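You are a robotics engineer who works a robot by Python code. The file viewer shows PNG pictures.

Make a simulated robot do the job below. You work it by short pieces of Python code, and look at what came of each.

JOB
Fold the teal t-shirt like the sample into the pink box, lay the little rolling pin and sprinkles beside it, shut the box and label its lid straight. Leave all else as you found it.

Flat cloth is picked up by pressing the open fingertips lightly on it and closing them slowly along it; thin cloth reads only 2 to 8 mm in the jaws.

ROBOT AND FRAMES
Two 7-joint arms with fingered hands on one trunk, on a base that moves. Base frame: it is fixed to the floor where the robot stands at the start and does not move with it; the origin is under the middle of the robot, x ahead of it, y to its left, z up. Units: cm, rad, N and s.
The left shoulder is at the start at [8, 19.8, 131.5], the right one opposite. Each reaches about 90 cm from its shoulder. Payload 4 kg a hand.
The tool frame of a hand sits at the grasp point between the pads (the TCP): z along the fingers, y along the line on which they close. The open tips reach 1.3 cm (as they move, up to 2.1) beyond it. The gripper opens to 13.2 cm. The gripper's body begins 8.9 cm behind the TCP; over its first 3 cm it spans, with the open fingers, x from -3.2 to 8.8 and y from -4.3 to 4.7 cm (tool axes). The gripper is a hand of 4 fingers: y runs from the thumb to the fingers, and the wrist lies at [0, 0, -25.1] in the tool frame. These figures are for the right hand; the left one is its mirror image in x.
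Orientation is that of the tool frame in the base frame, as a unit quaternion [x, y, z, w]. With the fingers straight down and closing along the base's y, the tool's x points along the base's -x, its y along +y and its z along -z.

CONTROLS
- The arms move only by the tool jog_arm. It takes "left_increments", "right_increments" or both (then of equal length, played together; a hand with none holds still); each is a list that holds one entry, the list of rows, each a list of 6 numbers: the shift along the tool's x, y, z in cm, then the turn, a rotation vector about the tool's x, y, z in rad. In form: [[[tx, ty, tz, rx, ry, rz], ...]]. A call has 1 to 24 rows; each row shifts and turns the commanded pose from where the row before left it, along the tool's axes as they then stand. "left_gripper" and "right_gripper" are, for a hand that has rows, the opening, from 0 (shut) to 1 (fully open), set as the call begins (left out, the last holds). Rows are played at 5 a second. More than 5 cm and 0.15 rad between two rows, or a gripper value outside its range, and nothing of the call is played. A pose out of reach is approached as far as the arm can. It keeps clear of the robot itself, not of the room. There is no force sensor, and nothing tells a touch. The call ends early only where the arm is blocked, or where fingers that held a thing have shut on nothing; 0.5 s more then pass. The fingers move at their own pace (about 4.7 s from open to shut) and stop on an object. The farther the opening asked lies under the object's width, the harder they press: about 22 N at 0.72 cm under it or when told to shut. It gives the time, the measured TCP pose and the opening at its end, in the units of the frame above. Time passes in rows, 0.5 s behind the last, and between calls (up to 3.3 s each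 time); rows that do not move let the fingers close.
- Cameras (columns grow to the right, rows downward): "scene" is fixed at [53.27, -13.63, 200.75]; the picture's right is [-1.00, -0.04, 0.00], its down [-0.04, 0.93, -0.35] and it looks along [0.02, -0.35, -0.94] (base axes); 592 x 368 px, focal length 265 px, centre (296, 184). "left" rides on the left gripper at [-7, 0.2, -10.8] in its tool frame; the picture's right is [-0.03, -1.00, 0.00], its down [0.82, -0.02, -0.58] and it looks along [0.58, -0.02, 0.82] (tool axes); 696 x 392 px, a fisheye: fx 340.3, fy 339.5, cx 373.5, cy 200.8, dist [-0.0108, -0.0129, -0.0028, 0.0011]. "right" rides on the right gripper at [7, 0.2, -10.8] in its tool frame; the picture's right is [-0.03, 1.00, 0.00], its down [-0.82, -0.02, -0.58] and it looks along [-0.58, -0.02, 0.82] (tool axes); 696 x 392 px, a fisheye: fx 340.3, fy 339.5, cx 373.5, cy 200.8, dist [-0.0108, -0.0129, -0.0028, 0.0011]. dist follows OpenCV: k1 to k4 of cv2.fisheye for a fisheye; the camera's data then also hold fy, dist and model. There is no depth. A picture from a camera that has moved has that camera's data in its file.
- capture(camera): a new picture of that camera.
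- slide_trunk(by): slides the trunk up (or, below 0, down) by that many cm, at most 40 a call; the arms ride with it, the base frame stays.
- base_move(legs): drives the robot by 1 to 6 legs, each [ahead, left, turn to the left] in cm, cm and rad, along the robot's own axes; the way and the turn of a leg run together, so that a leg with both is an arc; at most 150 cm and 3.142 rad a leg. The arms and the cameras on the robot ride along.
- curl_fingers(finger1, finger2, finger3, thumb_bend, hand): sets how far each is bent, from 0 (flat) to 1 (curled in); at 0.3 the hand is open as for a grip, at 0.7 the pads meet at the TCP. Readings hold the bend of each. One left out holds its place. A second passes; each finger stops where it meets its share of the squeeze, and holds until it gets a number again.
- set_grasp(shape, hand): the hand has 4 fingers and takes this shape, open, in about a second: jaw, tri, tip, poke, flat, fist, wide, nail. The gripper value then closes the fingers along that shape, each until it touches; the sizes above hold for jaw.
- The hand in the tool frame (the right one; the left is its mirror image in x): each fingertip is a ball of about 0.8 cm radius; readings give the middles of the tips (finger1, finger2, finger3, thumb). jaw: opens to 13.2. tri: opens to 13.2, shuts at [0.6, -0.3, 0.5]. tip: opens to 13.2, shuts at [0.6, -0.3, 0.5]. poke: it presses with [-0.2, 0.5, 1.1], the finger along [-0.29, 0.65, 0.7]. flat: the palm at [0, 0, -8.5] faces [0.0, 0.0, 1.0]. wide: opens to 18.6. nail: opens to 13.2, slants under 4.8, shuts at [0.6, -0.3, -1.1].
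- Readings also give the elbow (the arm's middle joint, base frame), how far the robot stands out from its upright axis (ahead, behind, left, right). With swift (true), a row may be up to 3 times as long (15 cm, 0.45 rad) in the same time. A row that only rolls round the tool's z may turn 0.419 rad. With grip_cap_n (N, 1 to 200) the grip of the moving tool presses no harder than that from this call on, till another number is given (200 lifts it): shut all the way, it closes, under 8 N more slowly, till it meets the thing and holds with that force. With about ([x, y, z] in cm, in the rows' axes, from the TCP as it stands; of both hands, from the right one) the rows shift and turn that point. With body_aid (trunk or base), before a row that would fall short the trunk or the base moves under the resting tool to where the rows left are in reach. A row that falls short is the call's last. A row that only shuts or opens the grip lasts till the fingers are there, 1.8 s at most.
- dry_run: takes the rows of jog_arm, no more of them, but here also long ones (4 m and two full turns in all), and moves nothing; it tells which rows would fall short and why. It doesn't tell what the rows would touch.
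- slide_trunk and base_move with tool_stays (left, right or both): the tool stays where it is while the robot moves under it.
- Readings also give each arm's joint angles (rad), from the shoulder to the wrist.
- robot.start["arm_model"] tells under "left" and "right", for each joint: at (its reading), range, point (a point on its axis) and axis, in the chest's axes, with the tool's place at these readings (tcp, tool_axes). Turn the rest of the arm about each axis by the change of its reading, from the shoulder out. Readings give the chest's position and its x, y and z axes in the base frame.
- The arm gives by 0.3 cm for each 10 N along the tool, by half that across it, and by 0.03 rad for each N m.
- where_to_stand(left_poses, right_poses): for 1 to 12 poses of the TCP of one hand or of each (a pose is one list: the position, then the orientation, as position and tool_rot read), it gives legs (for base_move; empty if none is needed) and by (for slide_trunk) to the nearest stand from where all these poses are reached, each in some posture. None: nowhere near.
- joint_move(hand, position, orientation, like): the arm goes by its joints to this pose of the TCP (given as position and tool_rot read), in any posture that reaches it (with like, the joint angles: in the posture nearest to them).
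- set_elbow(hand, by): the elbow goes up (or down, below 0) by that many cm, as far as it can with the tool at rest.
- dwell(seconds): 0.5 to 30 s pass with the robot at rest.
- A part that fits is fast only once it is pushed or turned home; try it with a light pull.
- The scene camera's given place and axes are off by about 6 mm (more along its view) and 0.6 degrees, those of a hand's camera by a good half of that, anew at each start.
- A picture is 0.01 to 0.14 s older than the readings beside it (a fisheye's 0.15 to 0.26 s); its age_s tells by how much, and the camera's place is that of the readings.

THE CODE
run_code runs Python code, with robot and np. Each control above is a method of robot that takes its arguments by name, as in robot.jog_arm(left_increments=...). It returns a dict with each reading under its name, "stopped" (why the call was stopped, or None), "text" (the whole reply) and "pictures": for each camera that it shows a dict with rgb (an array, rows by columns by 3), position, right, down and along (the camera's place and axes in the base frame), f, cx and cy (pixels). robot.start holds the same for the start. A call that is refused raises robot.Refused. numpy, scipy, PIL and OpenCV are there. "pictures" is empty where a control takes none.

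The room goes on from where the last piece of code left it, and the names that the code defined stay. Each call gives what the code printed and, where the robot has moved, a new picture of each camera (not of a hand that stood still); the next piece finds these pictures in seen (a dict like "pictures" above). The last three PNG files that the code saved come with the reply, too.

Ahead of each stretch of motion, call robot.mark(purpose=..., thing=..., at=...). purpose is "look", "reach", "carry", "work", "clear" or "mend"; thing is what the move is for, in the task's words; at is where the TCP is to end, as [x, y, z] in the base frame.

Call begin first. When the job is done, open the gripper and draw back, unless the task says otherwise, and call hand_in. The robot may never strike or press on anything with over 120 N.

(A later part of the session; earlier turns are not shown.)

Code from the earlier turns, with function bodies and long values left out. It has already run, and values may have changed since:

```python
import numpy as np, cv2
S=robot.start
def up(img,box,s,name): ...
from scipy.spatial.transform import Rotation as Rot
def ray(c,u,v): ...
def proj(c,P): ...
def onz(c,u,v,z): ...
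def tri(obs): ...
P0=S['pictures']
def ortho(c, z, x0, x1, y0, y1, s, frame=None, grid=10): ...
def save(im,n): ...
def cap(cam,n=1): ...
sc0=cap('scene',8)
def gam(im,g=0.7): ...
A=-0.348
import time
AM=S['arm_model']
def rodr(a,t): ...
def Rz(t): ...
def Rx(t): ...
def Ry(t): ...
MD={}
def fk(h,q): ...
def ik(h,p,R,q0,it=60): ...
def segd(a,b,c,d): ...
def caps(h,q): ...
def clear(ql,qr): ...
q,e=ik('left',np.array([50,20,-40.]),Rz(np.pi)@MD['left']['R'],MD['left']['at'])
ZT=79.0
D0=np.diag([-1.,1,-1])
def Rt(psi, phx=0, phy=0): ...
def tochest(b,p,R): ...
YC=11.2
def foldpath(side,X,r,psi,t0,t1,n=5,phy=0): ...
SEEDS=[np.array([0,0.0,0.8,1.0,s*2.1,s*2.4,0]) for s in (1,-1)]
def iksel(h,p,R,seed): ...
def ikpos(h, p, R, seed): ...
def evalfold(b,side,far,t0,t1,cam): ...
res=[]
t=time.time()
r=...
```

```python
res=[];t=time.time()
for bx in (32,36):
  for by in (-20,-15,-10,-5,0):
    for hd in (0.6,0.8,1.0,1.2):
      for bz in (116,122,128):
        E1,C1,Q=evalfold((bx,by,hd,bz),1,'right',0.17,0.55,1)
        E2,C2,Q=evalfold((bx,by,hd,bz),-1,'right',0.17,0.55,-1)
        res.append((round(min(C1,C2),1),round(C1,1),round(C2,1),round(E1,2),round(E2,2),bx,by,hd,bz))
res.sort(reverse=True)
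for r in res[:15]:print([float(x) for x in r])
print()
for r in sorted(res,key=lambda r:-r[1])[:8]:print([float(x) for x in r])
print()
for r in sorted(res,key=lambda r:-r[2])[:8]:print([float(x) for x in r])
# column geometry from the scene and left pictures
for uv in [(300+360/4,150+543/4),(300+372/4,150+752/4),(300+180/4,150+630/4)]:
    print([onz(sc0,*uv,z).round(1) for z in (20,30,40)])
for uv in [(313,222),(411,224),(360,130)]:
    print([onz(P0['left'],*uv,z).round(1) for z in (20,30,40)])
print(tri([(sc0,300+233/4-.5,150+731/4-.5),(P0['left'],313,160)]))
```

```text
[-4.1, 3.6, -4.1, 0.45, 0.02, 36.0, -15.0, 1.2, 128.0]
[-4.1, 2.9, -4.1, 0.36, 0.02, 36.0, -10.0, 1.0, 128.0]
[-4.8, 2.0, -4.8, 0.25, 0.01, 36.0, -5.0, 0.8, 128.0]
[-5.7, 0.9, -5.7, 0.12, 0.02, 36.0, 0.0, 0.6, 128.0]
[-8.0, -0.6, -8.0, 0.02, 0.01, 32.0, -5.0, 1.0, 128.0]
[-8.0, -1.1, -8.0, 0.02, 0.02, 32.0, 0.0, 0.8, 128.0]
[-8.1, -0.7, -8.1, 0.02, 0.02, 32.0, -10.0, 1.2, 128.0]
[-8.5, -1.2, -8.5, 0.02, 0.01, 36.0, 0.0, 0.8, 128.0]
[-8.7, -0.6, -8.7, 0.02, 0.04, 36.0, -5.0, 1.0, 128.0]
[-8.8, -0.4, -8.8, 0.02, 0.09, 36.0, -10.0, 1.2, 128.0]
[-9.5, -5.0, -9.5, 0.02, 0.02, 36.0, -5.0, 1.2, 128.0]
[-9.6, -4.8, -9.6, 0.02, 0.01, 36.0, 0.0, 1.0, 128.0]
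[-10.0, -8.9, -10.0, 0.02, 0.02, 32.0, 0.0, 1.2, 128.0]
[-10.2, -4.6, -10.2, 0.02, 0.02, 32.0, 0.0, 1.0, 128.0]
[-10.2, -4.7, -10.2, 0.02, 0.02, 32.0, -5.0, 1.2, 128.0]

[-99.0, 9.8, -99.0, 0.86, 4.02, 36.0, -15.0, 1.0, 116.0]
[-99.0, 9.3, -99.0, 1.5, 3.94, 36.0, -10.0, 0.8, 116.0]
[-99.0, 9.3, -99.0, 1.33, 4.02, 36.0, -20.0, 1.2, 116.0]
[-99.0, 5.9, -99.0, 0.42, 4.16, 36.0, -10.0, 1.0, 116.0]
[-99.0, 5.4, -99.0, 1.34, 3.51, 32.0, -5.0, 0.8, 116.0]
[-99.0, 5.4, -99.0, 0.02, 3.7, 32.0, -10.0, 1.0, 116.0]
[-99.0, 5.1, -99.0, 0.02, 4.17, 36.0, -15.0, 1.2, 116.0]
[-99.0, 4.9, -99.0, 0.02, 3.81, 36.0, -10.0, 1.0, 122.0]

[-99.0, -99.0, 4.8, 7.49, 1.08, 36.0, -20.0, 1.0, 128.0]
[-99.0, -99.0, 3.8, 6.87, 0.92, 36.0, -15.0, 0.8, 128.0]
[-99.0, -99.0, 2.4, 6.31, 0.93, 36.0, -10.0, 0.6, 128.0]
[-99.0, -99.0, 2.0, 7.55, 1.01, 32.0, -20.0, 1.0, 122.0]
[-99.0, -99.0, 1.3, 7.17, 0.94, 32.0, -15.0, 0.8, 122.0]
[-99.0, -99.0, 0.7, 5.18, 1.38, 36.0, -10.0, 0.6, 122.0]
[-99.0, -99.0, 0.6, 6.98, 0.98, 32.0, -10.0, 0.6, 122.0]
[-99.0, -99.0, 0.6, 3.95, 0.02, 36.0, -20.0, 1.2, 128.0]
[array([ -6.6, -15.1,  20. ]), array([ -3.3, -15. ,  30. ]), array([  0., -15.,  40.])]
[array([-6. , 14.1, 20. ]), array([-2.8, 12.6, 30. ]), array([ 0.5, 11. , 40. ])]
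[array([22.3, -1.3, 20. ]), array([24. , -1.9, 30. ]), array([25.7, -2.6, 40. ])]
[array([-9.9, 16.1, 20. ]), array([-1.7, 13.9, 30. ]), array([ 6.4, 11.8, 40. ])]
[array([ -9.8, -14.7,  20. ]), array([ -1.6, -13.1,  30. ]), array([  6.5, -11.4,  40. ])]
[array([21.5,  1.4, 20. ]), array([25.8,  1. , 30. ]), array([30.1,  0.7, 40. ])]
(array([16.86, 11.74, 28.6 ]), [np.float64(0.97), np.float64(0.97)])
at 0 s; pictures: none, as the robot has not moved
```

```python
from scipy.spatial.transform import Slerp
from scipy.interpolate import CubicSpline, PchipInterpolator
RA=Rz(A)
st=dict(S)
def upd(r):
    for k,v in r.items():
        if k!='pictures': st[k]=v
    return r
def pose(h):
    return RA.T@np.array(st[h+'_position']),RA.T@Rot.from_quat(st[h+'_tool_rot']).as_matrix()
def basepose():
    x,y,hd=st['robot x, y, heading'];p=RA.T@np.array([x,y,0]);return (p[0],p[1],hd-A,st['chest position'][2])
def camT(c):
    c=dict(c)
    for k in('position','right','down','along'): c[k]=RA.T@np.array(c[k])
    return c
def tips(h):
    p,R=pose(h);return p+np.array(st[h+'_fingertips'])@R.T
def mark(purpose,thing,at): robot.mark(purpose=purpose,thing=thing,at=[round(float(x),1) for x in RA@np.array(at,float)])
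def incs(start,poses):
    p,R=start;rows=[]
    for p2,R2 in poses:
        rows.append([float(x) for x in np.r_[R.T@(p2-p),Rot.from_matrix(R.T@R2).as_rotvec()]]);p,R=p2,R2
    return rows
def path(keys,n=None,v=3.5,w=0.12,ease=True):
    # keys: list of (p,R) including start; smooth path, returns n poses (without start)
    P=np.array([k[0] for k in keys],float);Rs=Rot.from_matrix(np.array([k[1] for k in keys]))
    d=np.maximum(np.linalg.norm(np.diff(P,axis=0),axis=1)/v,(Rs[:-1].inv()*Rs[1:]).magnitude()/w)+1e-6
    t=np.r_[0,np.cumsum(d)]
    if n is None: n=max(2,int(np.ceil(t[-1]*(1.25 if ease else 1))))
    s=np.arange(1,n+1)/n
    if ease:
        a=0.2;s=np.where(s<a,s*s/(2*a*(1-a)),np.where(s>1-a,1-(1-s)**2/(2*a*(1-a)),(s-a/2)/(1-a)))
    s=np.clip(s*t[-1],0,t[-1])
    pp=PchipInterpolator(t,P)(s);RR=Slerp(t,Rs)(s).as_matrix()
    return list(zip(pp,RR))
CMD={h:pose(h) for h in('left','right')}
def sync(*hs):
    for h in hs or ('left','right'): CMD[h]=pose(h)
def show():
    for h in('left','right'):
        p,R=pose(h);e=Rot.from_matrix(R@CMD[h][1].T).as_rotvec()
        print(h,p.round(2),'err',(p-CMD[h][0]).round(2),e.round(3),'open',st[h+'_opening'],'q',np.round(st[h+'_joint angles'],2))
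    print('t',st['time'],'base',np.round(basepose(),2),'stopped',st['stopped'])
def jog(L=None,R=None,gl=None,gr=None,quiet=False,**kw):
    n=max(len(L or []),len(R or []))
    if L: L=L+[L[-1]]*(n-len(L))
    if R: R=R+[R[-1]]*(n-len(R))
    r=None
    nch=int(np.ceil(n/24));sz=int(np.ceil(n/nch))
    for i in range(0,n,sz):
        a=dict(kw)
        if L:
            a['left_increments']=[incs(CMD['left'],L[i:i+sz])]
            if gl is not None and i==0:a['left_gripper']=float(gl)
        if R:
            a['right_increments']=[incs(CMD['right'],R[i:i+sz])]
            if gr is not None and i==0:a['right_gripper']=float(gr)
        r=upd(robot.jog_arm(**a))
        if L: CMD['left']=L[i:i+sz][-1]
        if R: CMD['right']=R[i:i+sz][-1]
        if r['stopped'] or 'short' in r['text']:
            print(r['text']);break
    if not quiet: show()
    return r
def dry(L=None,R=None,b=None):
    # poses in T frame; b: hypothetical stand
    cur=basepose();a={}
    for h,Ps in(('left',L),('right',R)):
        if not Ps: continue
        if b is not None:
            Q=[]
            for p,Rm in Ps:
                pc,Rc=tochest(b,p,Rm);Q.append((Rz(cur[2])@pc+[cur[0],cur[1],cur[3]],Rz(cur[2])@Rc))
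            Ps=Q
        a[h+'_increments']=[incs(pose(h),Ps)]
    r=robot.dry_run(**a)
    print('\n'.join(l for l in r['text'].split('\n') if 'fingertips' not in l));return r
def legto(X,Y,hd):
    b=basepose();d=Rz(b[2]).T@np.array([X-b[0],Y-b[1],0]);th=hd-b[2]
    u=Rz(-th/2)@d/(np.sinc(th/2/np.pi))
    return [float(u[0]),float(u[1]),float(th)]
def Rh(psi,tilt=0):
    # spin psi, then tilt about the tool's y (closing axis)
    return Rz(psi)@D0@Ry(tilt)
def flap(side,P,ang,h,Yf,tilt1=0.55,n=8,z0=None,zend=1.6,hf=0.8):
    # P pinch point (X,Y); ang: closing direction vs X at start; returns TCP poses; inner pair pinches
    out=[];r=side*(P[1]-Yf)
    for s in np.linspace(0,1,n+1):
        a=np.pi*s
        psi=np.pi/2+ang*np.cos(a)        # tool x = -Y at psi=90deg
        R=Rh(psi,-side*tilt1*s)
        pin=np.array([P[0],Yf+side*r*np.cos(a),ZT+0.9+hf*r*np.sin(a)+zend*s])
        out.append((pin-R@np.array([side*1.8,0,0.5]),R))
    return out
def evalpaths(b,L,R,q0=None):
    q=q0 or {h:np.array(st[h+'_joint angles']) for h in('left','right')};q=dict(q);out=[]
    for l,r in zip(L,R):
        q['left'],e1=ik('left',*tochest(b,*l),q['left']);q['right'],e2=ik('right',*tochest(b,*r),q['right'])
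        out.append((e1,e2,clear(q['left'],q['right'])))
    o=np.array(out);return o[:,0].max().round(2),o[:,1].max().round(2),o[:,2].min().round(1),q
LL=flap(1,(61.5,26.5),0,'left',20,n=4);LR=flap(1,(86.8,33.1),0.56,'right',20,n=4)
RL=flap(-1,(61.5,-4),0,'left',2.4,n=4);RR=flap(-1,(86.6,-10.8),-0.56,'right',2.4,n=4)
print(LL[-1][1][:,2],LR[-1][1][:,2],LR[0][1][:,1],RL[-1][1][:,2])
res=[]
for bx in (33,36):
  for by in (-18,-14,-10,-6,-2):
    for hd in (0.6,0.8,1.0):
      for bz in (122,127,131.4):
        a=evalpaths((bx,by,hd,bz),LL,LR);b_=evalpaths((bx,by,hd,bz),RL,RR,a[3])
        res.append((min(a[2]-20*max(a[:2]),b_[2]-20*max(b_[:2])),bx,by,hd,bz,*a[:3],*b_[:3]))
res.sort(reverse=True)
for r in res[:10]:print([round(float(x),2) for x in r])
print()
for r in sorted(res,key=lambda r:-(r[7]-20*max(r[5:7])))[:6]:print([round(float(x),2) for x in r])
print()
for r in sorted(res,key=lambda r:-(r[10]-20*max(r[8:10])))[:6]:print([round(float(x),2) for x in r])
```

```text
[ 5.80299396e-17  5.22687229e-01 -8.52524522e-01] [ 0.27764424  0.44284943 -0.85252452] [-0.84725511 -0.5311862   0.        ] [-5.80299396e-17 -5.22687229e-01 -8.52524522e-01]
[-2.7, 33.0, -2.0, 0.6, 127.0, 0.01, 0.02, 2.3, 0.02, 0.0, -2.3]
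[-4.0, 33.0, -6.0, 0.8, 127.0, 0.02, 0.01, 2.6, 0.02, 0.1, -2.0]
[-5.4, 36.0, -6.0, 0.6, 127.0, 0.01, 0.48, 4.2, 0.02, 0.04, 0.7]
[-7.9, 33.0, -14.0, 1.0, 127.0, 0.02, 0.61, 4.3, 0.02, 0.09, 0.9]
[-10.6, 36.0, -14.0, 1.0, 131.4, 0.02, 0.74, 4.2, 0.02, 0.0, 1.3]
[-11.7, 33.0, -2.0, 0.8, 127.0, 0.02, 0.15, 1.1, 0.02, 0.34, -4.9]
[-12.6, 36.0, -2.0, 0.6, 127.0, 0.01, 0.01, 2.7, 0.02, 0.52, -2.2]
[-13.4, 33.0, -10.0, 1.0, 127.0, 0.02, 0.02, 2.8, 0.02, 0.57, -2.0]
[-15.6, 36.0, -10.0, 0.8, 127.0, 0.02, 0.01, 4.4, 0.01, 0.84, 1.2]
[-17.0, 36.0, -10.0, 1.0, 131.4, 0.02, 0.96, 2.2, 0.02, 0.0, -1.9]

[-88.7, 36.0, -14.0, 1.0, 122.0, 0.02, 0.01, 4.9, 0.01, 4.5, 1.3]
[-24.3, 36.0, -14.0, 1.0, 127.0, 0.02, 0.01, 4.6, 0.02, 1.28, 1.3]
[-81.4, 36.0, -10.0, 0.8, 122.0, 0.02, 0.02, 4.6, 0.01, 4.13, 1.2]
[-15.6, 36.0, -10.0, 0.8, 127.0, 0.02, 0.01, 4.4, 0.01, 0.84, 1.2]
[-68.3, 33.0, -14.0, 1.0, 122.0, 0.02, 0.01, 4.2, 0.02, 3.46, 0.9]
[-67.5, 36.0, -6.0, 0.6, 122.0, 0.01, 0.02, 4.0, 0.01, 3.41, 0.7]

[-140.1, 36.0, -18.0, 0.8, 131.4, 0.02, 7.33, 6.5, 0.01, 0.01, 5.2]
[-140.2, 33.0, -14.0, 0.6, 127.0, 0.02, 7.3, 5.8, 0.01, 0.0, 4.1]
[-66.8, 36.0, -18.0, 1.0, 131.4, 0.02, 3.63, 5.8, 0.02, 0.01, 4.1]
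[-120.5, 33.0, -14.0, 0.6, 122.0, 0.02, 6.34, 6.3, 0.01, 0.01, 3.9]
[-63.3, 33.0, -18.0, 1.0, 127.0, 0.02, 3.44, 5.5, 0.02, 0.0, 3.5]
[-89.0, 33.0, -18.0, 1.0, 131.4, 0.02, 4.7, 5.0, 0.02, 0.02, 3.5]
at 0 s; pictures: none, as the robot has not moved
```

```python
def upz(pr,dz): return (pr[0]+[0,0,dz],pr[1])
for b in [(35,-8,0.75,127),(35,-6,0.7,127),(35,-10,0.85,128),(35,-15,0.75,128)]:
    print(b)
    L=[upz(LL[0],8)]+LL+[upz(LL[-1],8),upz(RL[0],8)]+RL+[upz(RL[-1],8)]
    R=[upz(LR[0],8)]+LR+[upz(LR[-1],8),upz(RR[0],8)]+RR+[upz(RR[-1],8)]
    dry(L,R,b)
```

```text
(35, -8, 0.75, 127)
right hand would fall short: row 1, 2, 3, 4, 5, 6 (row 1: the arm would meet the robot's body; short by 55.5 cm and 1.222 rad; the last pose is in reach with the trunk moved by -10.0 cm; with body_aid the robot looks for a place from which the rows are in reach)
(35, -6, 0.7, 127)
right hand would fall short: row 1, 2, 3, 4, 5, 6 (row 1: the arm would meet the robot's body; short by 55.8 cm and 1.257 rad; the last pose is in reach with the trunk moved by -10.0 cm; with body_aid the robot looks for a place from which the rows are in reach)
(35, -10, 0.85, 128)
right hand would fall short: row 1, 2, 3, 4, 5, 6 (row 1: the arm would meet the robot's body; short by 53.0 cm and 1.134 rad; another posture of the arm reaches the last pose; with body_aid the robot looks for a place from which the rows are in reach)
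(35, -15, 0.75, 128)
right hand would fall short: row 1, 2, 3, 4, 5, 6, 7, 8, 9, 10, 11, 12, 13, 14 (row 1: the arm would meet the robot's body; short by 62.4 cm and 1.239 rad; no clear posture reaches the last pose from here; it does with the base 0.0 cm ahead and 10.0 to the left; it does with the tool turned by [0.209, 0.122, -0.105] rad about the base axes; with body_aid the robot looks for a place from which the rows are in reach)
at 0 s; pictures: scene
```

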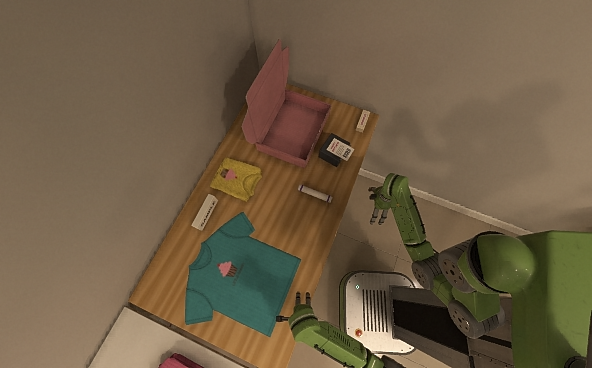

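```python
def fromchest(b,p,R): return (Rz(b[2])@np.array(p,float)+[b[0],b[1],b[3]],Rz(b[2])@R)
for b in [(35,-8,0.75,127),(35,-6,0.7,127),(35,-10,0.85,128),(35,-15,0.75,128)]:
    print(b)
    via=fromchest(b,(42,-55,-39),Rz(0.5)@D0)
    L=[upz(LL[0],9),upz(LL[0],8)]+LL+[upz(LL[-1],8),upz(RL[0],8)]+RL+[upz(RL[-1],8)]
    R=[via,upz(LR[0],8)]+LR+[upz(LR[-1],8),upz(RR[0],8)]+RR+[upz(RR[-1],8)]
    dry(L,R,b)
```

```text
(35, -8, 0.75, 127)
every row is in reach
(35, -6, 0.7, 127)
every row is in reach
(35, -10, 0.85, 128)
every row is in reach
(35, -15, 0.75, 128)
right hand would fall short: row 2, 3, 4 (row 2: the arm is stretched; short by 4.9 cm and 0.07 rad; no clear posture reaches the last pose from here; it does with the base 0.0 cm ahead and 10.0 to the left; it does with the tool turned by [0.209, 0.122, -0.105] rad about the base axes; with body_aid the robot looks for a place from which the rows are in reach)
at 0 s; pictures: scene
```

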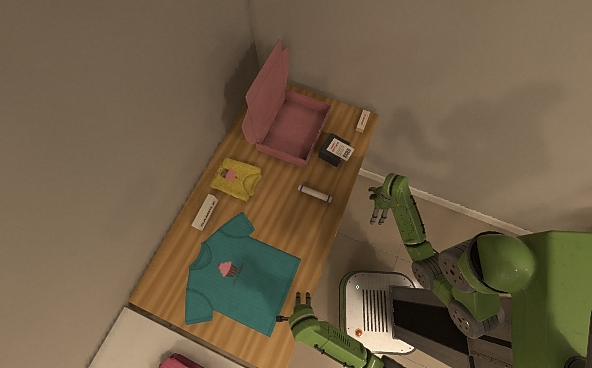

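```python
leg=legto(35,-8,0.75);print(leg)
mark('reach','teal t-shirt',(72.7,24.9,91.3))
r=upd(robot.base_move(legs=[leg]));print(r['text']);sync();show()
```

```text
[25.70501067925981, -24.888549521570038, 0.402]
time: 2.8
left_position: [76.78, -0.67, 91.28]
left_tool_rot: [-0.203, 0.979, 0.001, -0.002]
left_opening: 13.18
left_shape: jaw
left_bend: [0.3, 0.3, 0.3, 0.3]
left_fingertips: [[-1.72, 7.44, 0.52], [1.86, 7.49, 0.52], [1.83, -7.37, 0.5], [-1.78, -7.36, 0.48]]
left_joint angles: [-0.469, 0.03, 1.059, 0.812, 2.197, 2.445, -2.046]
left_elbow: [46.6, 1.2, 110.1]
right_position: [67.01, -53.59, 91.25]
right_tool_rot: [-0.203, 0.979, 0.001, -0.002]
right_opening: 13.18
right_shape: jaw
right_bend: [0.3, 0.3, 0.3, 0.3]
right_fingertips: [[1.81, 7.38, 0.46], [-1.71, 7.29, 0.52], [-1.8, -7.45, 0.57], [1.79, -7.42, 0.51]]
right_joint angles: [1.145, -0.909, 1.511, 1.321, 2.161, 2.494, -0.555]
right_elbow: [44.7, -33.5, 109.3]
trunk travel left (down, up): [-72.4, 11.6]
robot x, y, heading: [30.28, -18.99, 0.4]
stands out: [60.0, 28.0, 29.0, 55.0]
chest position: [30.42, -19.15, 131.44]
chest axes: [[0.9178, 0.3971, -0.0024], [-0.397, 0.9178, 0.0017], [0.0029, -0.0006, 1.0]]
left [72.41 25.55 91.28] err [0. 0. 0.] [0. 0. 0.] open 13.18 q [-0.47  0.03  1.06  0.81  2.2   2.44 -2.05]
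right [ 81.27 -27.53  91.25] err [0. 0. 0.] [0. 0. 0.] open 13.18 q [ 1.14 -0.91  1.51  1.32  2.16  2.49 -0.56]
t 2.8 base [ 34.94  -7.53   0.75 131.44] stopped None
at 3 s; pictures: scene, right, left
```

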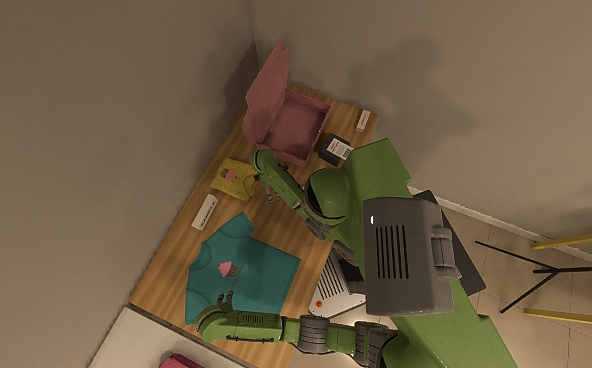

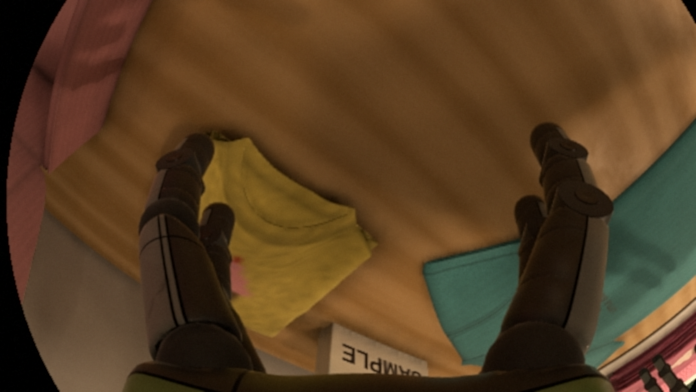

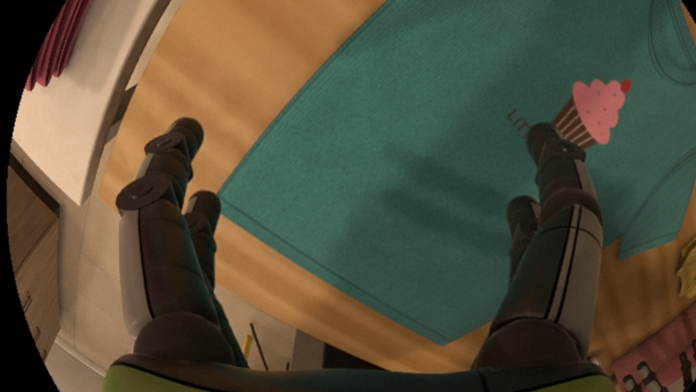

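```python
P0T={k:camT(v) for k,v in P0.items()};scT=camT(sc0)
c1={k:camT(cap(k,4)) for k in('left','right')}
up(gam(c1['right']['rgb']),(170,100,490,392),4,'a.png')
up(gam(c1['left']['rgb']),(180,150,696,392),2.5,'b.png')
save(np.hstack([gam(ortho(c1['right'],79,50,120,-45,10,10)),gam(ortho(c1['left'],79,50,120,-20,40,10))]),'c.png')
print(tri([(P0T['left'],400+897/4-.5,435/4-.5),(c1['left'],443,344)]))
print(tri([(c1['right'],422,263),(c1['left'],620,261)]))
```

```text
(array([55.81, -3.81, 79.36]), [np.float64(0.11), np.float64(0.11)])
(array([ 85.18, -13.56,  78.78]), [np.float64(4.63), np.float64(4.63)])
at 3 s; pictures: a.png, b.png, c.png
```

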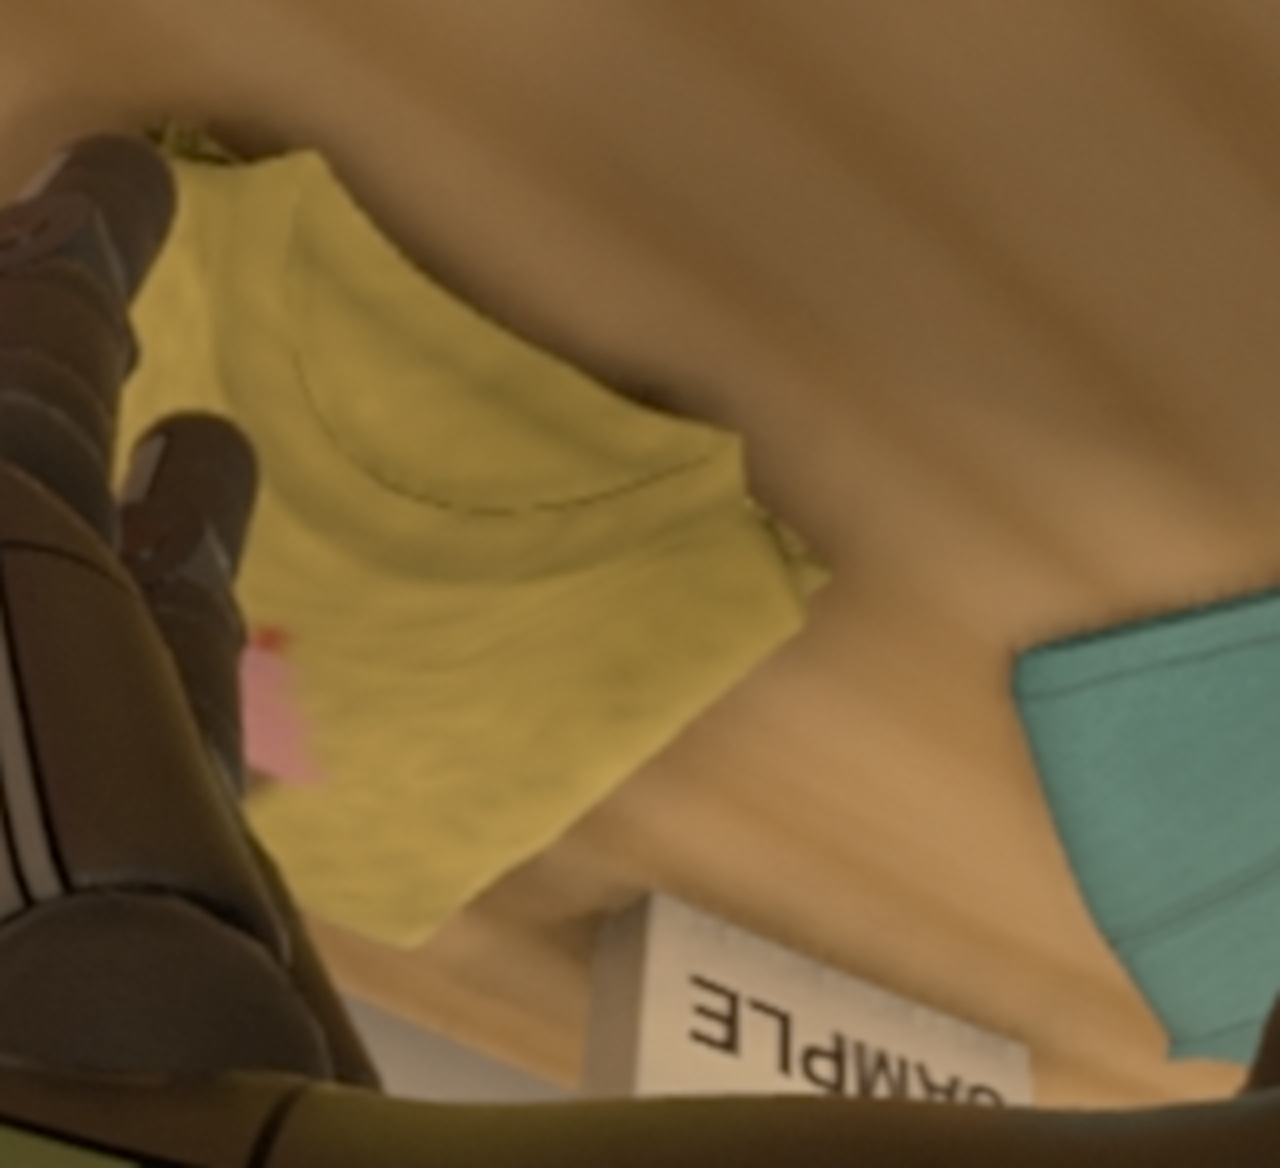

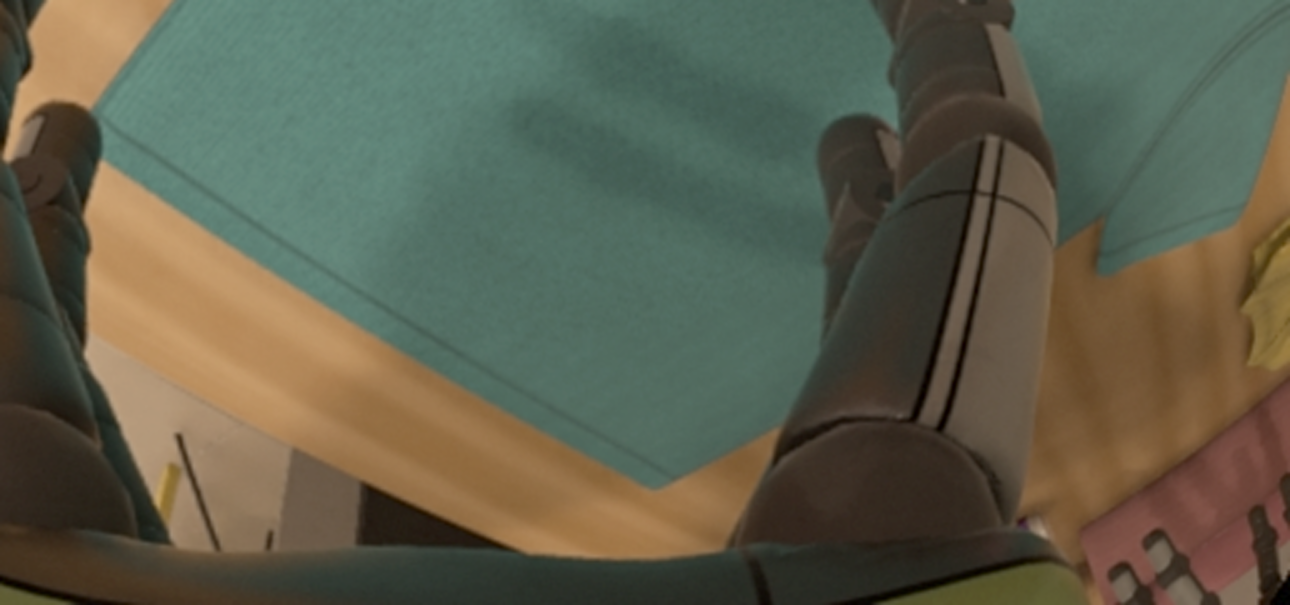

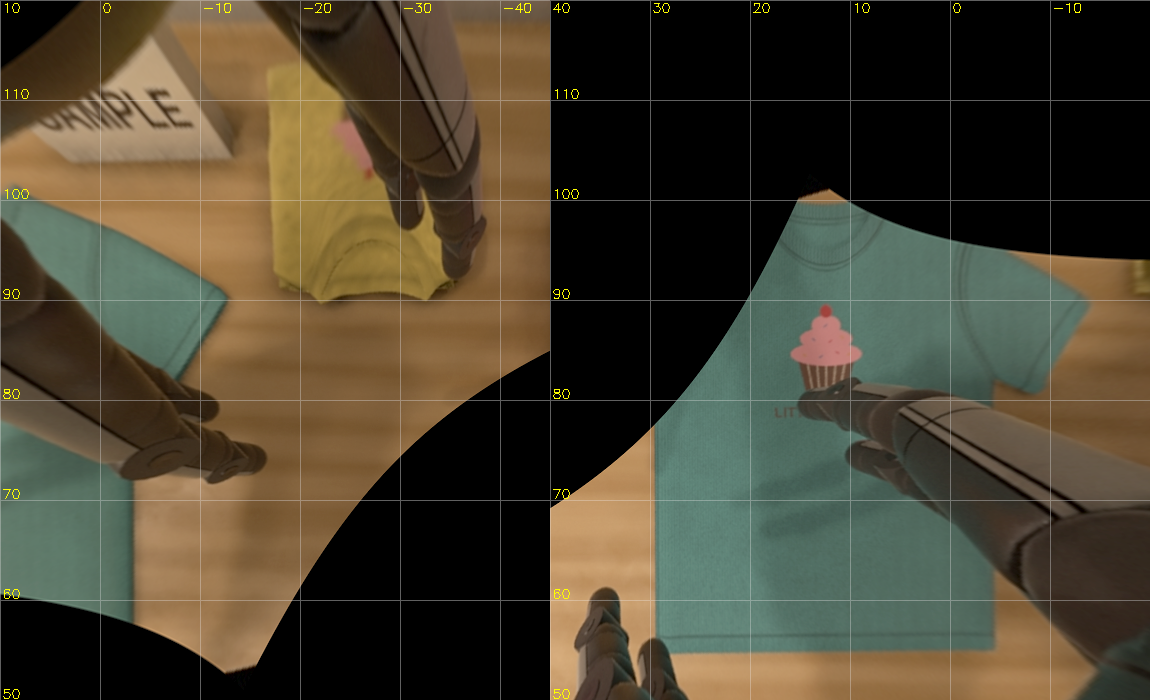

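```python
ZT=79.3;YC=12.7
LL=flap(1,(60.2,28.0),0,'left',YC+8.7,n=4);LR=flap(1,(86.2,34.6),0.56,'right',YC+8.7,n=4)
RL=flap(-1,(60.2,-2.6),0,'left',YC-8.7,n=4);RR=flap(-1,(86.2,-9.2),-0.56,'right',YC-8.7,n=4)
b0=basepose()
for z in (131.44,127,125):
    b=(*b0[:3],z)
    via=fromchest(b,(42,-55,-39),Rz(0.5)@D0)
    L=[upz(LL[0],9),upz(LL[0],8)]+LL+[upz(LL[-1],8),upz(RL[0],8)]+RL+[upz(RL[-1],8)]
    R=[via,upz(LR[0],8)]+LR+[upz(LR[-1],8),upz(RR[0],8)]+RR+[upz(RR[-1],8)]
    print(z);dry(L,R,b); print(evalpaths(b,LL,LR)[:3],evalpaths(b,RL,RR)[:3])
print(fromchest(b0,(42,-55,-39),Rz(0.5)@D0)[0], LR[0][0],LL[0][0])
for vx in (90,94,98):
    R=[(np.array([vx,-18,93.]),Rz(1.0)@D0),upz(LR[0],11)]
    dry(None,R)
```

```text
131.44
right hand would fall short: row 3 (row 3: the arm is stretched; short by 3.7 cm and 0.0 rad; the last pose is in reach with the trunk moved by -15.0 cm; with body_aid the robot looks for a place from which the rows are in reach)
(np.float64(0.01), np.float64(17.97), np.float64(9.9)) (np.float64(0.02), np.float64(0.0), np.float64(0.9))
127
right hand would fall short: row 12 (row 12: joint 3, 6 at its end (1 is at the shoulder); short by 1.2 cm and 0.052 rad; the last pose is in reach with the trunk moved by -10.0 cm; with body_aid the robot looks for a place from which the rows are in reach)
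(np.float64(0.01), np.float64(18.85), np.float64(9.3)) (np.float64(0.01), np.float64(0.56), np.float64(1.1))
125
right hand would fall short: row 9, 12, 13 (row 9: the arm would meet the robot's body; short by 1.6 cm and 0.052 rad; the last pose is in reach with the trunk moved by -5.0 cm; with body_aid the robot looks for a place from which the rows are in reach)
(np.float64(0.01), np.float64(0.01), np.float64(4.6)) (np.float64(0.01), np.float64(1.94), np.float64(1.0))
[103.13855347 -19.2761176   92.44      ] [85.24386484 36.1250592  80.7       ] [60.2 29.8 80.7]
right hand would fall short: row 2 (row 2: the arm would meet the other arm; short by 4.5 cm and 0.087 rad; the last pose is in reach with the trunk moved by -10.0 cm; with body_aid the robot looks for a place from which the rows are in reach)
right hand would fall short: row 2 (row 2: the arm would meet the other arm; short by 4.2 cm and 0.087 rad; the last pose is in reach with the trunk moved by -10.0 cm; with body_aid the robot looks for a place from which the rows are in reach)
right hand would fall short: row 2 (row 2: the arm would meet the other arm; short by 4.2 cm and 0.087 rad; the last pose is in reach with the trunk moved by -10.0 cm; with body_aid the robot looks for a place from which the rows are in reach)
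at 3 s; pictures: scene
```

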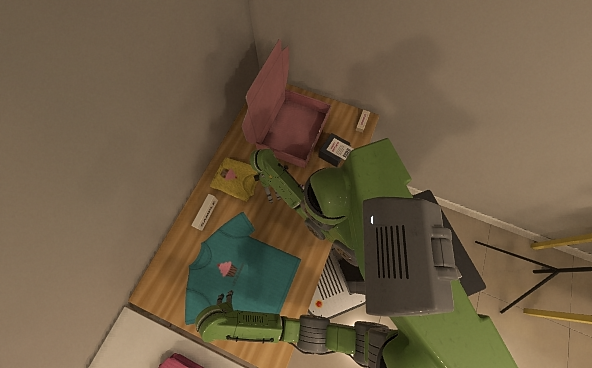

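```python
b=(*b0[:3],122.4)
print(evalpaths(b,LL,LR)[:3])
via=(np.array([93.,-18,94.]),Rz(1.05)@D0)
hl=upz(LL[0],14.5);hr=upz(LR[0],14.5)
R=path([CMD['right'],via,(np.array([93.,10,95.]),Rz(1.6)@D0),hr],n=24)
L=path([CMD['left'],hl],n=14);L=L+[L[-1]]*10
print(np.abs(np.array(incs(CMD['right'],R))).max(0))
r=dry(L,R)
if 'every row' in r['text']:
    mark('reach','teal t-shirt',hr[0])
    jog(L,R,gl=5/13.2,gr=5/13.2)
    c2={k:camT(cap(k,3)) for k in('left','right')}
    print(st['left_fingertips'],st['right_fingertips'])
```

```text
(np.float64(0.01), np.float64(0.01), np.float64(4.7))
[3.90134980e+00 1.49293706e+00 6.69891992e-01 7.82102804e-04
 7.37638531e-04 7.22140523e-02]
every row is in reach
left [59.96 29.78 95.31] err [-0.24 -0.02  0.11] [-0.002 -0.003 -0.005] open 4.9 q [-0.26 -0.47  1.41  1.1   1.92  2.78 -1.71]
right [84.99 36.08 95.37] err [-0.25 -0.05  0.17] [ 0.001  0.004 -0.002] open 4.96 q [-0.28  0.87  0.42  0.43  2.41  2.13 -0.25]
t 8.8 base [ 34.95  -7.52   0.75 131.75] stopped None
[[-1.85, 3.33, 0.58], [1.78, 3.35, 0.62], [1.85, -3.29, 0.61], [-1.82, -3.32, 0.42]] [[1.74, 3.34, 0.52], [-1.85, 3.28, 0.54], [-1.83, -3.26, 0.53], [1.83, -3.37, 0.57]]
at 9 s; pictures: scene, right, left
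```

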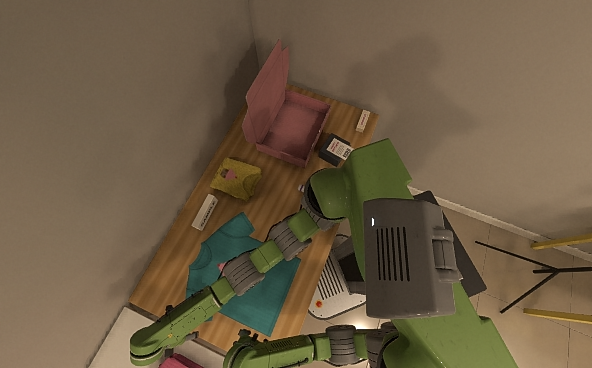

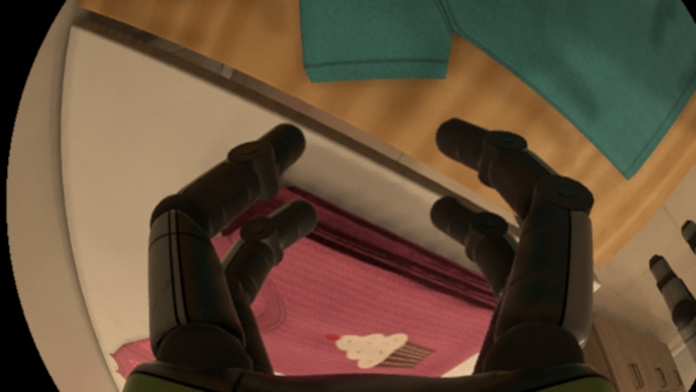

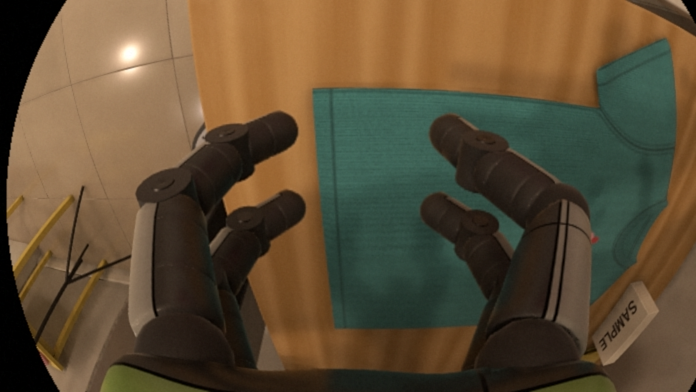

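```python
mark('reach','teal t-shirt',pose('right')[0]-[0,0,9.3])
r=upd(robot.slide_trunk(by=-9.3));sync();show()
c3={k:camT(cap(k,3)) for k in('left','right')}
def tealmask(c):
    im=cv2.GaussianBlur(c['rgb'].astype(np.float32),(0,0),0.7)
    return (im[...,1]-im[...,0])/(im.sum(-1)+10)
save(np.hstack([gam(ortho(c[h],79.4,50,105,15,45,10,grid=5)) for c in (c2,c3) for h in('left','right')]),'a.png')
```

```text
left [59.92 29.76 86.04] err [0. 0. 0.] [0. 0. 0.] open 4.9 q [-0.26 -0.49  1.45  1.06  2.    2.7  -1.64]
right [85.04 36.12 86.03] err [0. 0. 0.] [0. 0. 0.] open 4.96 q [-0.28  0.88  0.36  0.48  2.41  2.13 -0.25]
t 11.5 base [ 34.95  -7.52   0.75 122.92] stopped None
at 12 s; pictures: scene, right, left, a.png
```

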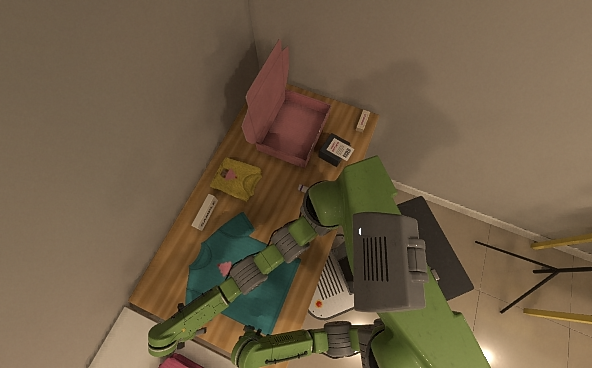

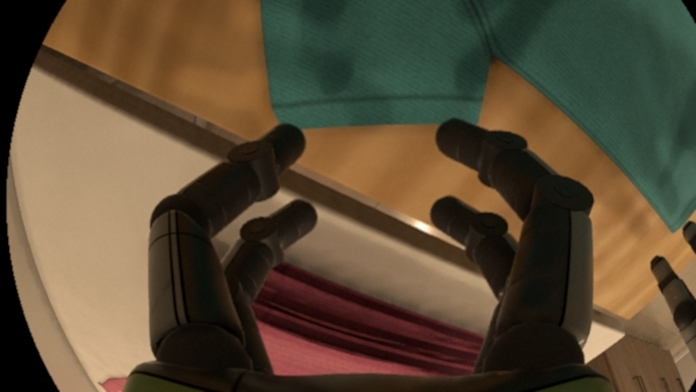

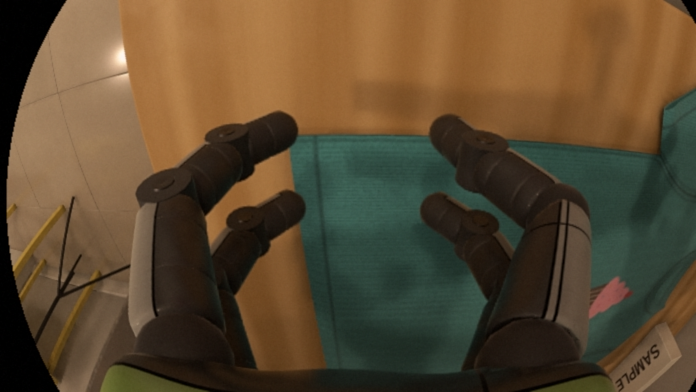

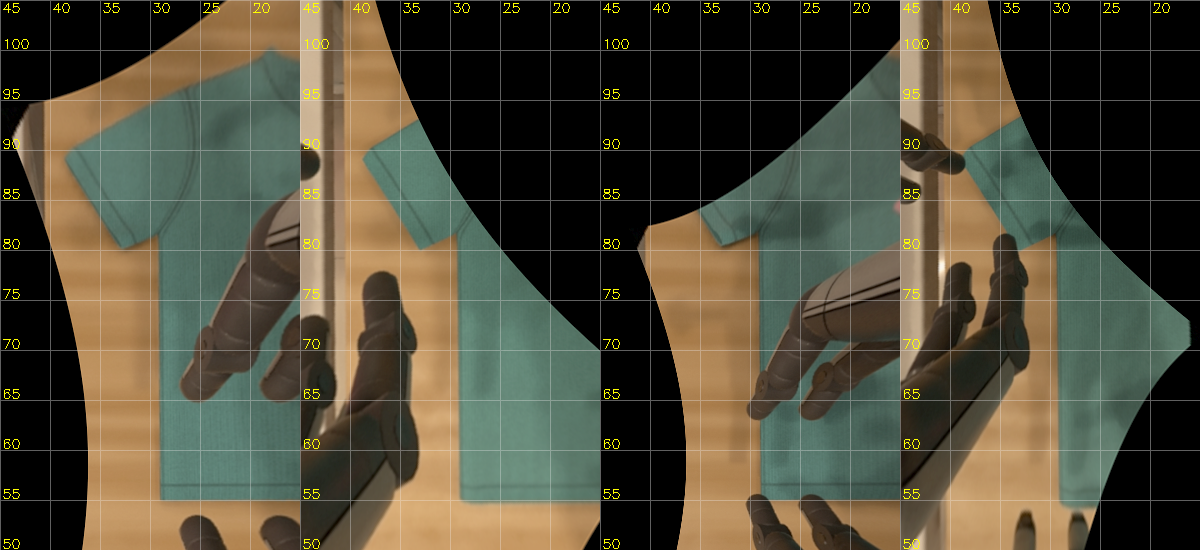

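```python
def crops(items,name,r=14,s=10,cols=4):
    ims=[]
    for c,u,v in items:
        im=cv2.copyMakeBorder(gam(c['rgb']),r+2,r+2,r+2,r+2,cv2.BORDER_CONSTANT)
        u=int(round(u));v=int(round(v))
        p=np.ascontiguousarray(cv2.resize(im[v+2:v+2*r+3,u+2:u+2*r+3],None,fx=s,fy=s,interpolation=cv2.INTER_CUBIC))
        m=r*s+s//2
        for k in range(-r,r+1):
            L_=8 if k%5 else 16
            cv2.line(p,(m+k*s,0),(m+k*s,L_),(255,255,0),1);cv2.line(p,(0,m+k*s),(L_,m+k*s),(255,255,0),1)
        cv2.drawMarker(p,(m,m),(255,0,0),cv2.MARKER_CROSS,12,1);cv2.putText(p,f'{u},{v}',(20,p.shape[0]-6),0,.5,(255,255,255),1)
        ims.append(p)
    while len(ims)%cols: ims.append(np.zeros_like(ims[0]))
    save(np.vstack([np.hstack(ims[i:i+cols]) for i in range(0,len(ims),cols)]),name)
it=[(c2['left'],313,88),(c2['right'],627,179),(c3['right'],672,232),(c2['left'],336,328),
(c2['left'],667,39),(c2['right'],308,81),(c2['left'],596,71),(c2['right'],446,77),
(c2['left'],597,106),(c2['right'],453,35),(c3['right'],493,58),(c3['left'],659,154)]
crops(it,'a.png')
print(tri(it[:3]),tri(it[4:6]),tri(it[6:8]),tri(it[8:]))
print(tri([(P0T['left'],400+897/4-.5,435/4-.5),(c1['left'],442,345),it[3]]))
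```

```text
(array([55.11, 29.02, 79.43]), [np.float64(0.02), np.float64(0.08), np.float64(0.07)]) (array([89.34, 38.65, 79.59]), [np.float64(0.14), np.float64(0.14)]) (array([80.04, 32.84, 79.59]), [np.float64(0.03), np.float64(0.03)]) (array([81.48, 29.48, 79.46]), [np.float64(0.2), np.float64(0.19), np.float64(0.11), np.float64(0.22)])
(array([55.67, -3.64, 79.66]), [np.float64(0.17), np.float64(0.2), np.float64(0.28)])
at 12 s; pictures: a.png
```

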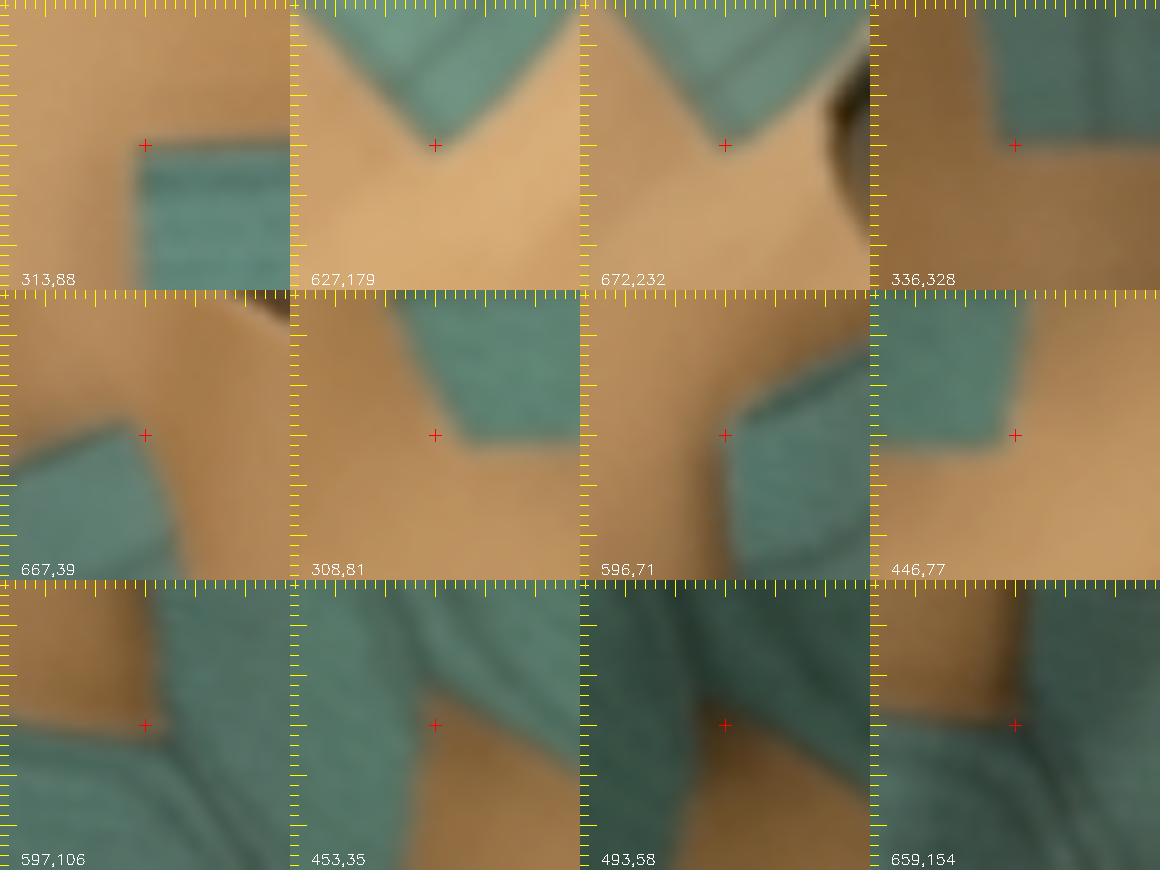

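```python
ZT=79.3
LL=flap(1,(59.7,27.8),0.01,'left',12.72+8.7,n=16);LR=flap(1,(85.4,34.65),0.555,'right',12.95+8.7,n=16)
print(LL[0][0],LR[0][0])
mark('reach','teal t-shirt',LR[0][0])
jog(path([CMD['left'],LL[0]],n=7),path([CMD['right'],LR[0]],n=7))
print(st['left_fingertips'],st['right_fingertips']);print(tips('left').round(2),tips('right').round(2))
```

```text
[59.6820003 29.59991   80.7      ] [84.45150206 36.17982079 80.7       ]
left [59.76 29.6  81.5 ] err [0.07 0.   0.8 ] [ 0.002 -0.004  0.003] open 4.99 q [-0.27 -0.46  1.28  1.12  2.15  2.51 -1.47]
right [84.46 36.13 81.46] err [ 0.01 -0.05  0.76] [ 0.004 -0.008  0.003] open 4.99 q [-0.29  0.91  0.22  0.48  2.49  1.96 -0.15]
t 13.2 base [ 34.95  -7.52   0.75 122.97] stopped None
[[-1.85, 3.33, 0.58], [1.77, 3.35, 0.54], [1.8, -3.3, 0.5], [-1.82, -3.32, 0.42]] [[1.72, 3.18, 0.47], [-1.85, 3.28, 0.54], [-1.83, -3.26, 0.53], [1.83, -3.37, 0.57]]
[[56.41 31.41 80.91]
 [56.43 27.79 80.94]
 [63.08 27.85 81.01]
 [63.06 31.47 81.1 ]] [[82.68 32.99 80.96]
 [80.7  35.96 80.89]
 [86.26 39.41 80.96]
 [88.29 36.36 80.92]]
at 13 s; pictures: scene, right, left
```

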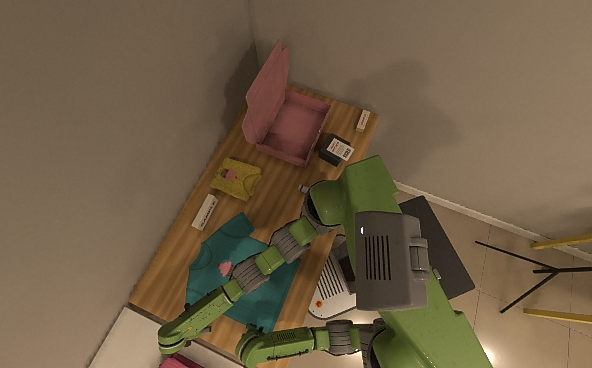

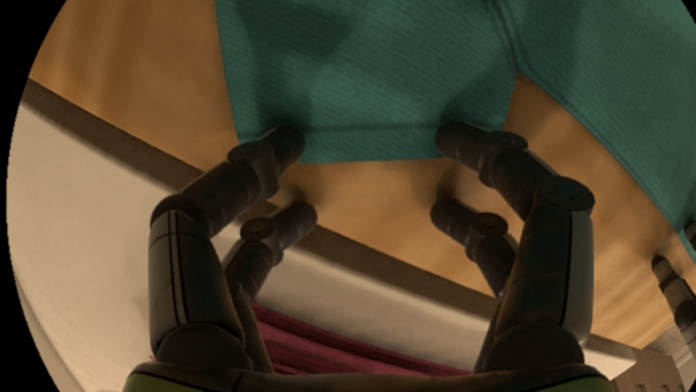

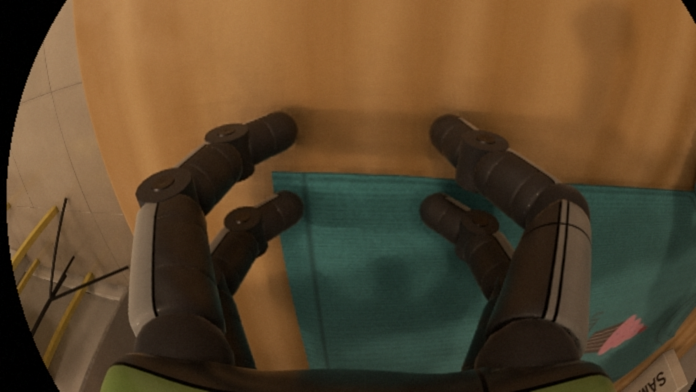

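```python
c4={k:camT(cap(k,3)) for k in('left','right')}
def ballov(c,T,box,s):
    x0,y0,x1,y1=box
    im=np.ascontiguousarray(cv2.resize(gam(c['rgb'],0.5)[y0:y1,x0:x1],None,fx=s,fy=s,interpolation=cv2.INTER_CUBIC))
    for t in T:
        d=t-c['position'];d/=np.linalg.norm(d);a=np.cross(d,[1,0,0.3]);a/=np.linalg.norm(a);b=np.cross(d,a)
        th=np.linspace(0,2*np.pi,40)[:,None]
        uv=(proj(c,t+0.8*(np.cos(th)*a+np.sin(th)*b))-[x0,y0]+.5)*s
        for p in uv: cv2.circle(im,(int(p[0]),int(p[1])),1,(255,0,0),-1)
    return im
save(np.vstack([ballov(c4[h],tips(h),(220,95,520,255),4) for h in('left','right')]),'a.png')
for z in (79.5,79.8,80.1): print(z,onz(c4['left'],273,172,z).round(2),onz(c2['left'],312,88,z).round(2),onz(c4['right'],518,71,z).round(2),onz(c3['right'],491,55,z).round(2),onz(c2['right'],452,31,z).round(2))
```

```text
79.5 [55.27 29.03 79.5 ] [55.03 29.05 79.5 ] [81.65 29.48 79.5 ] [81.75 29.5  79.5 ] [81.78 29.44 79.5 ]
79.8 [55.36 29.21 79.8 ] [55.08 29.14 79.8 ] [81.79 29.49 79.8 ] [81.87 29.51 79.8 ] [81.86 29.44 79.8 ]
80.1 [55.46 29.39 80.1 ] [55.13 29.23 80.1 ] [81.94 29.5  80.1 ] [81.99 29.52 80.1 ] [81.93 29.45 80.1 ]
at 13 s; pictures: a.png
```

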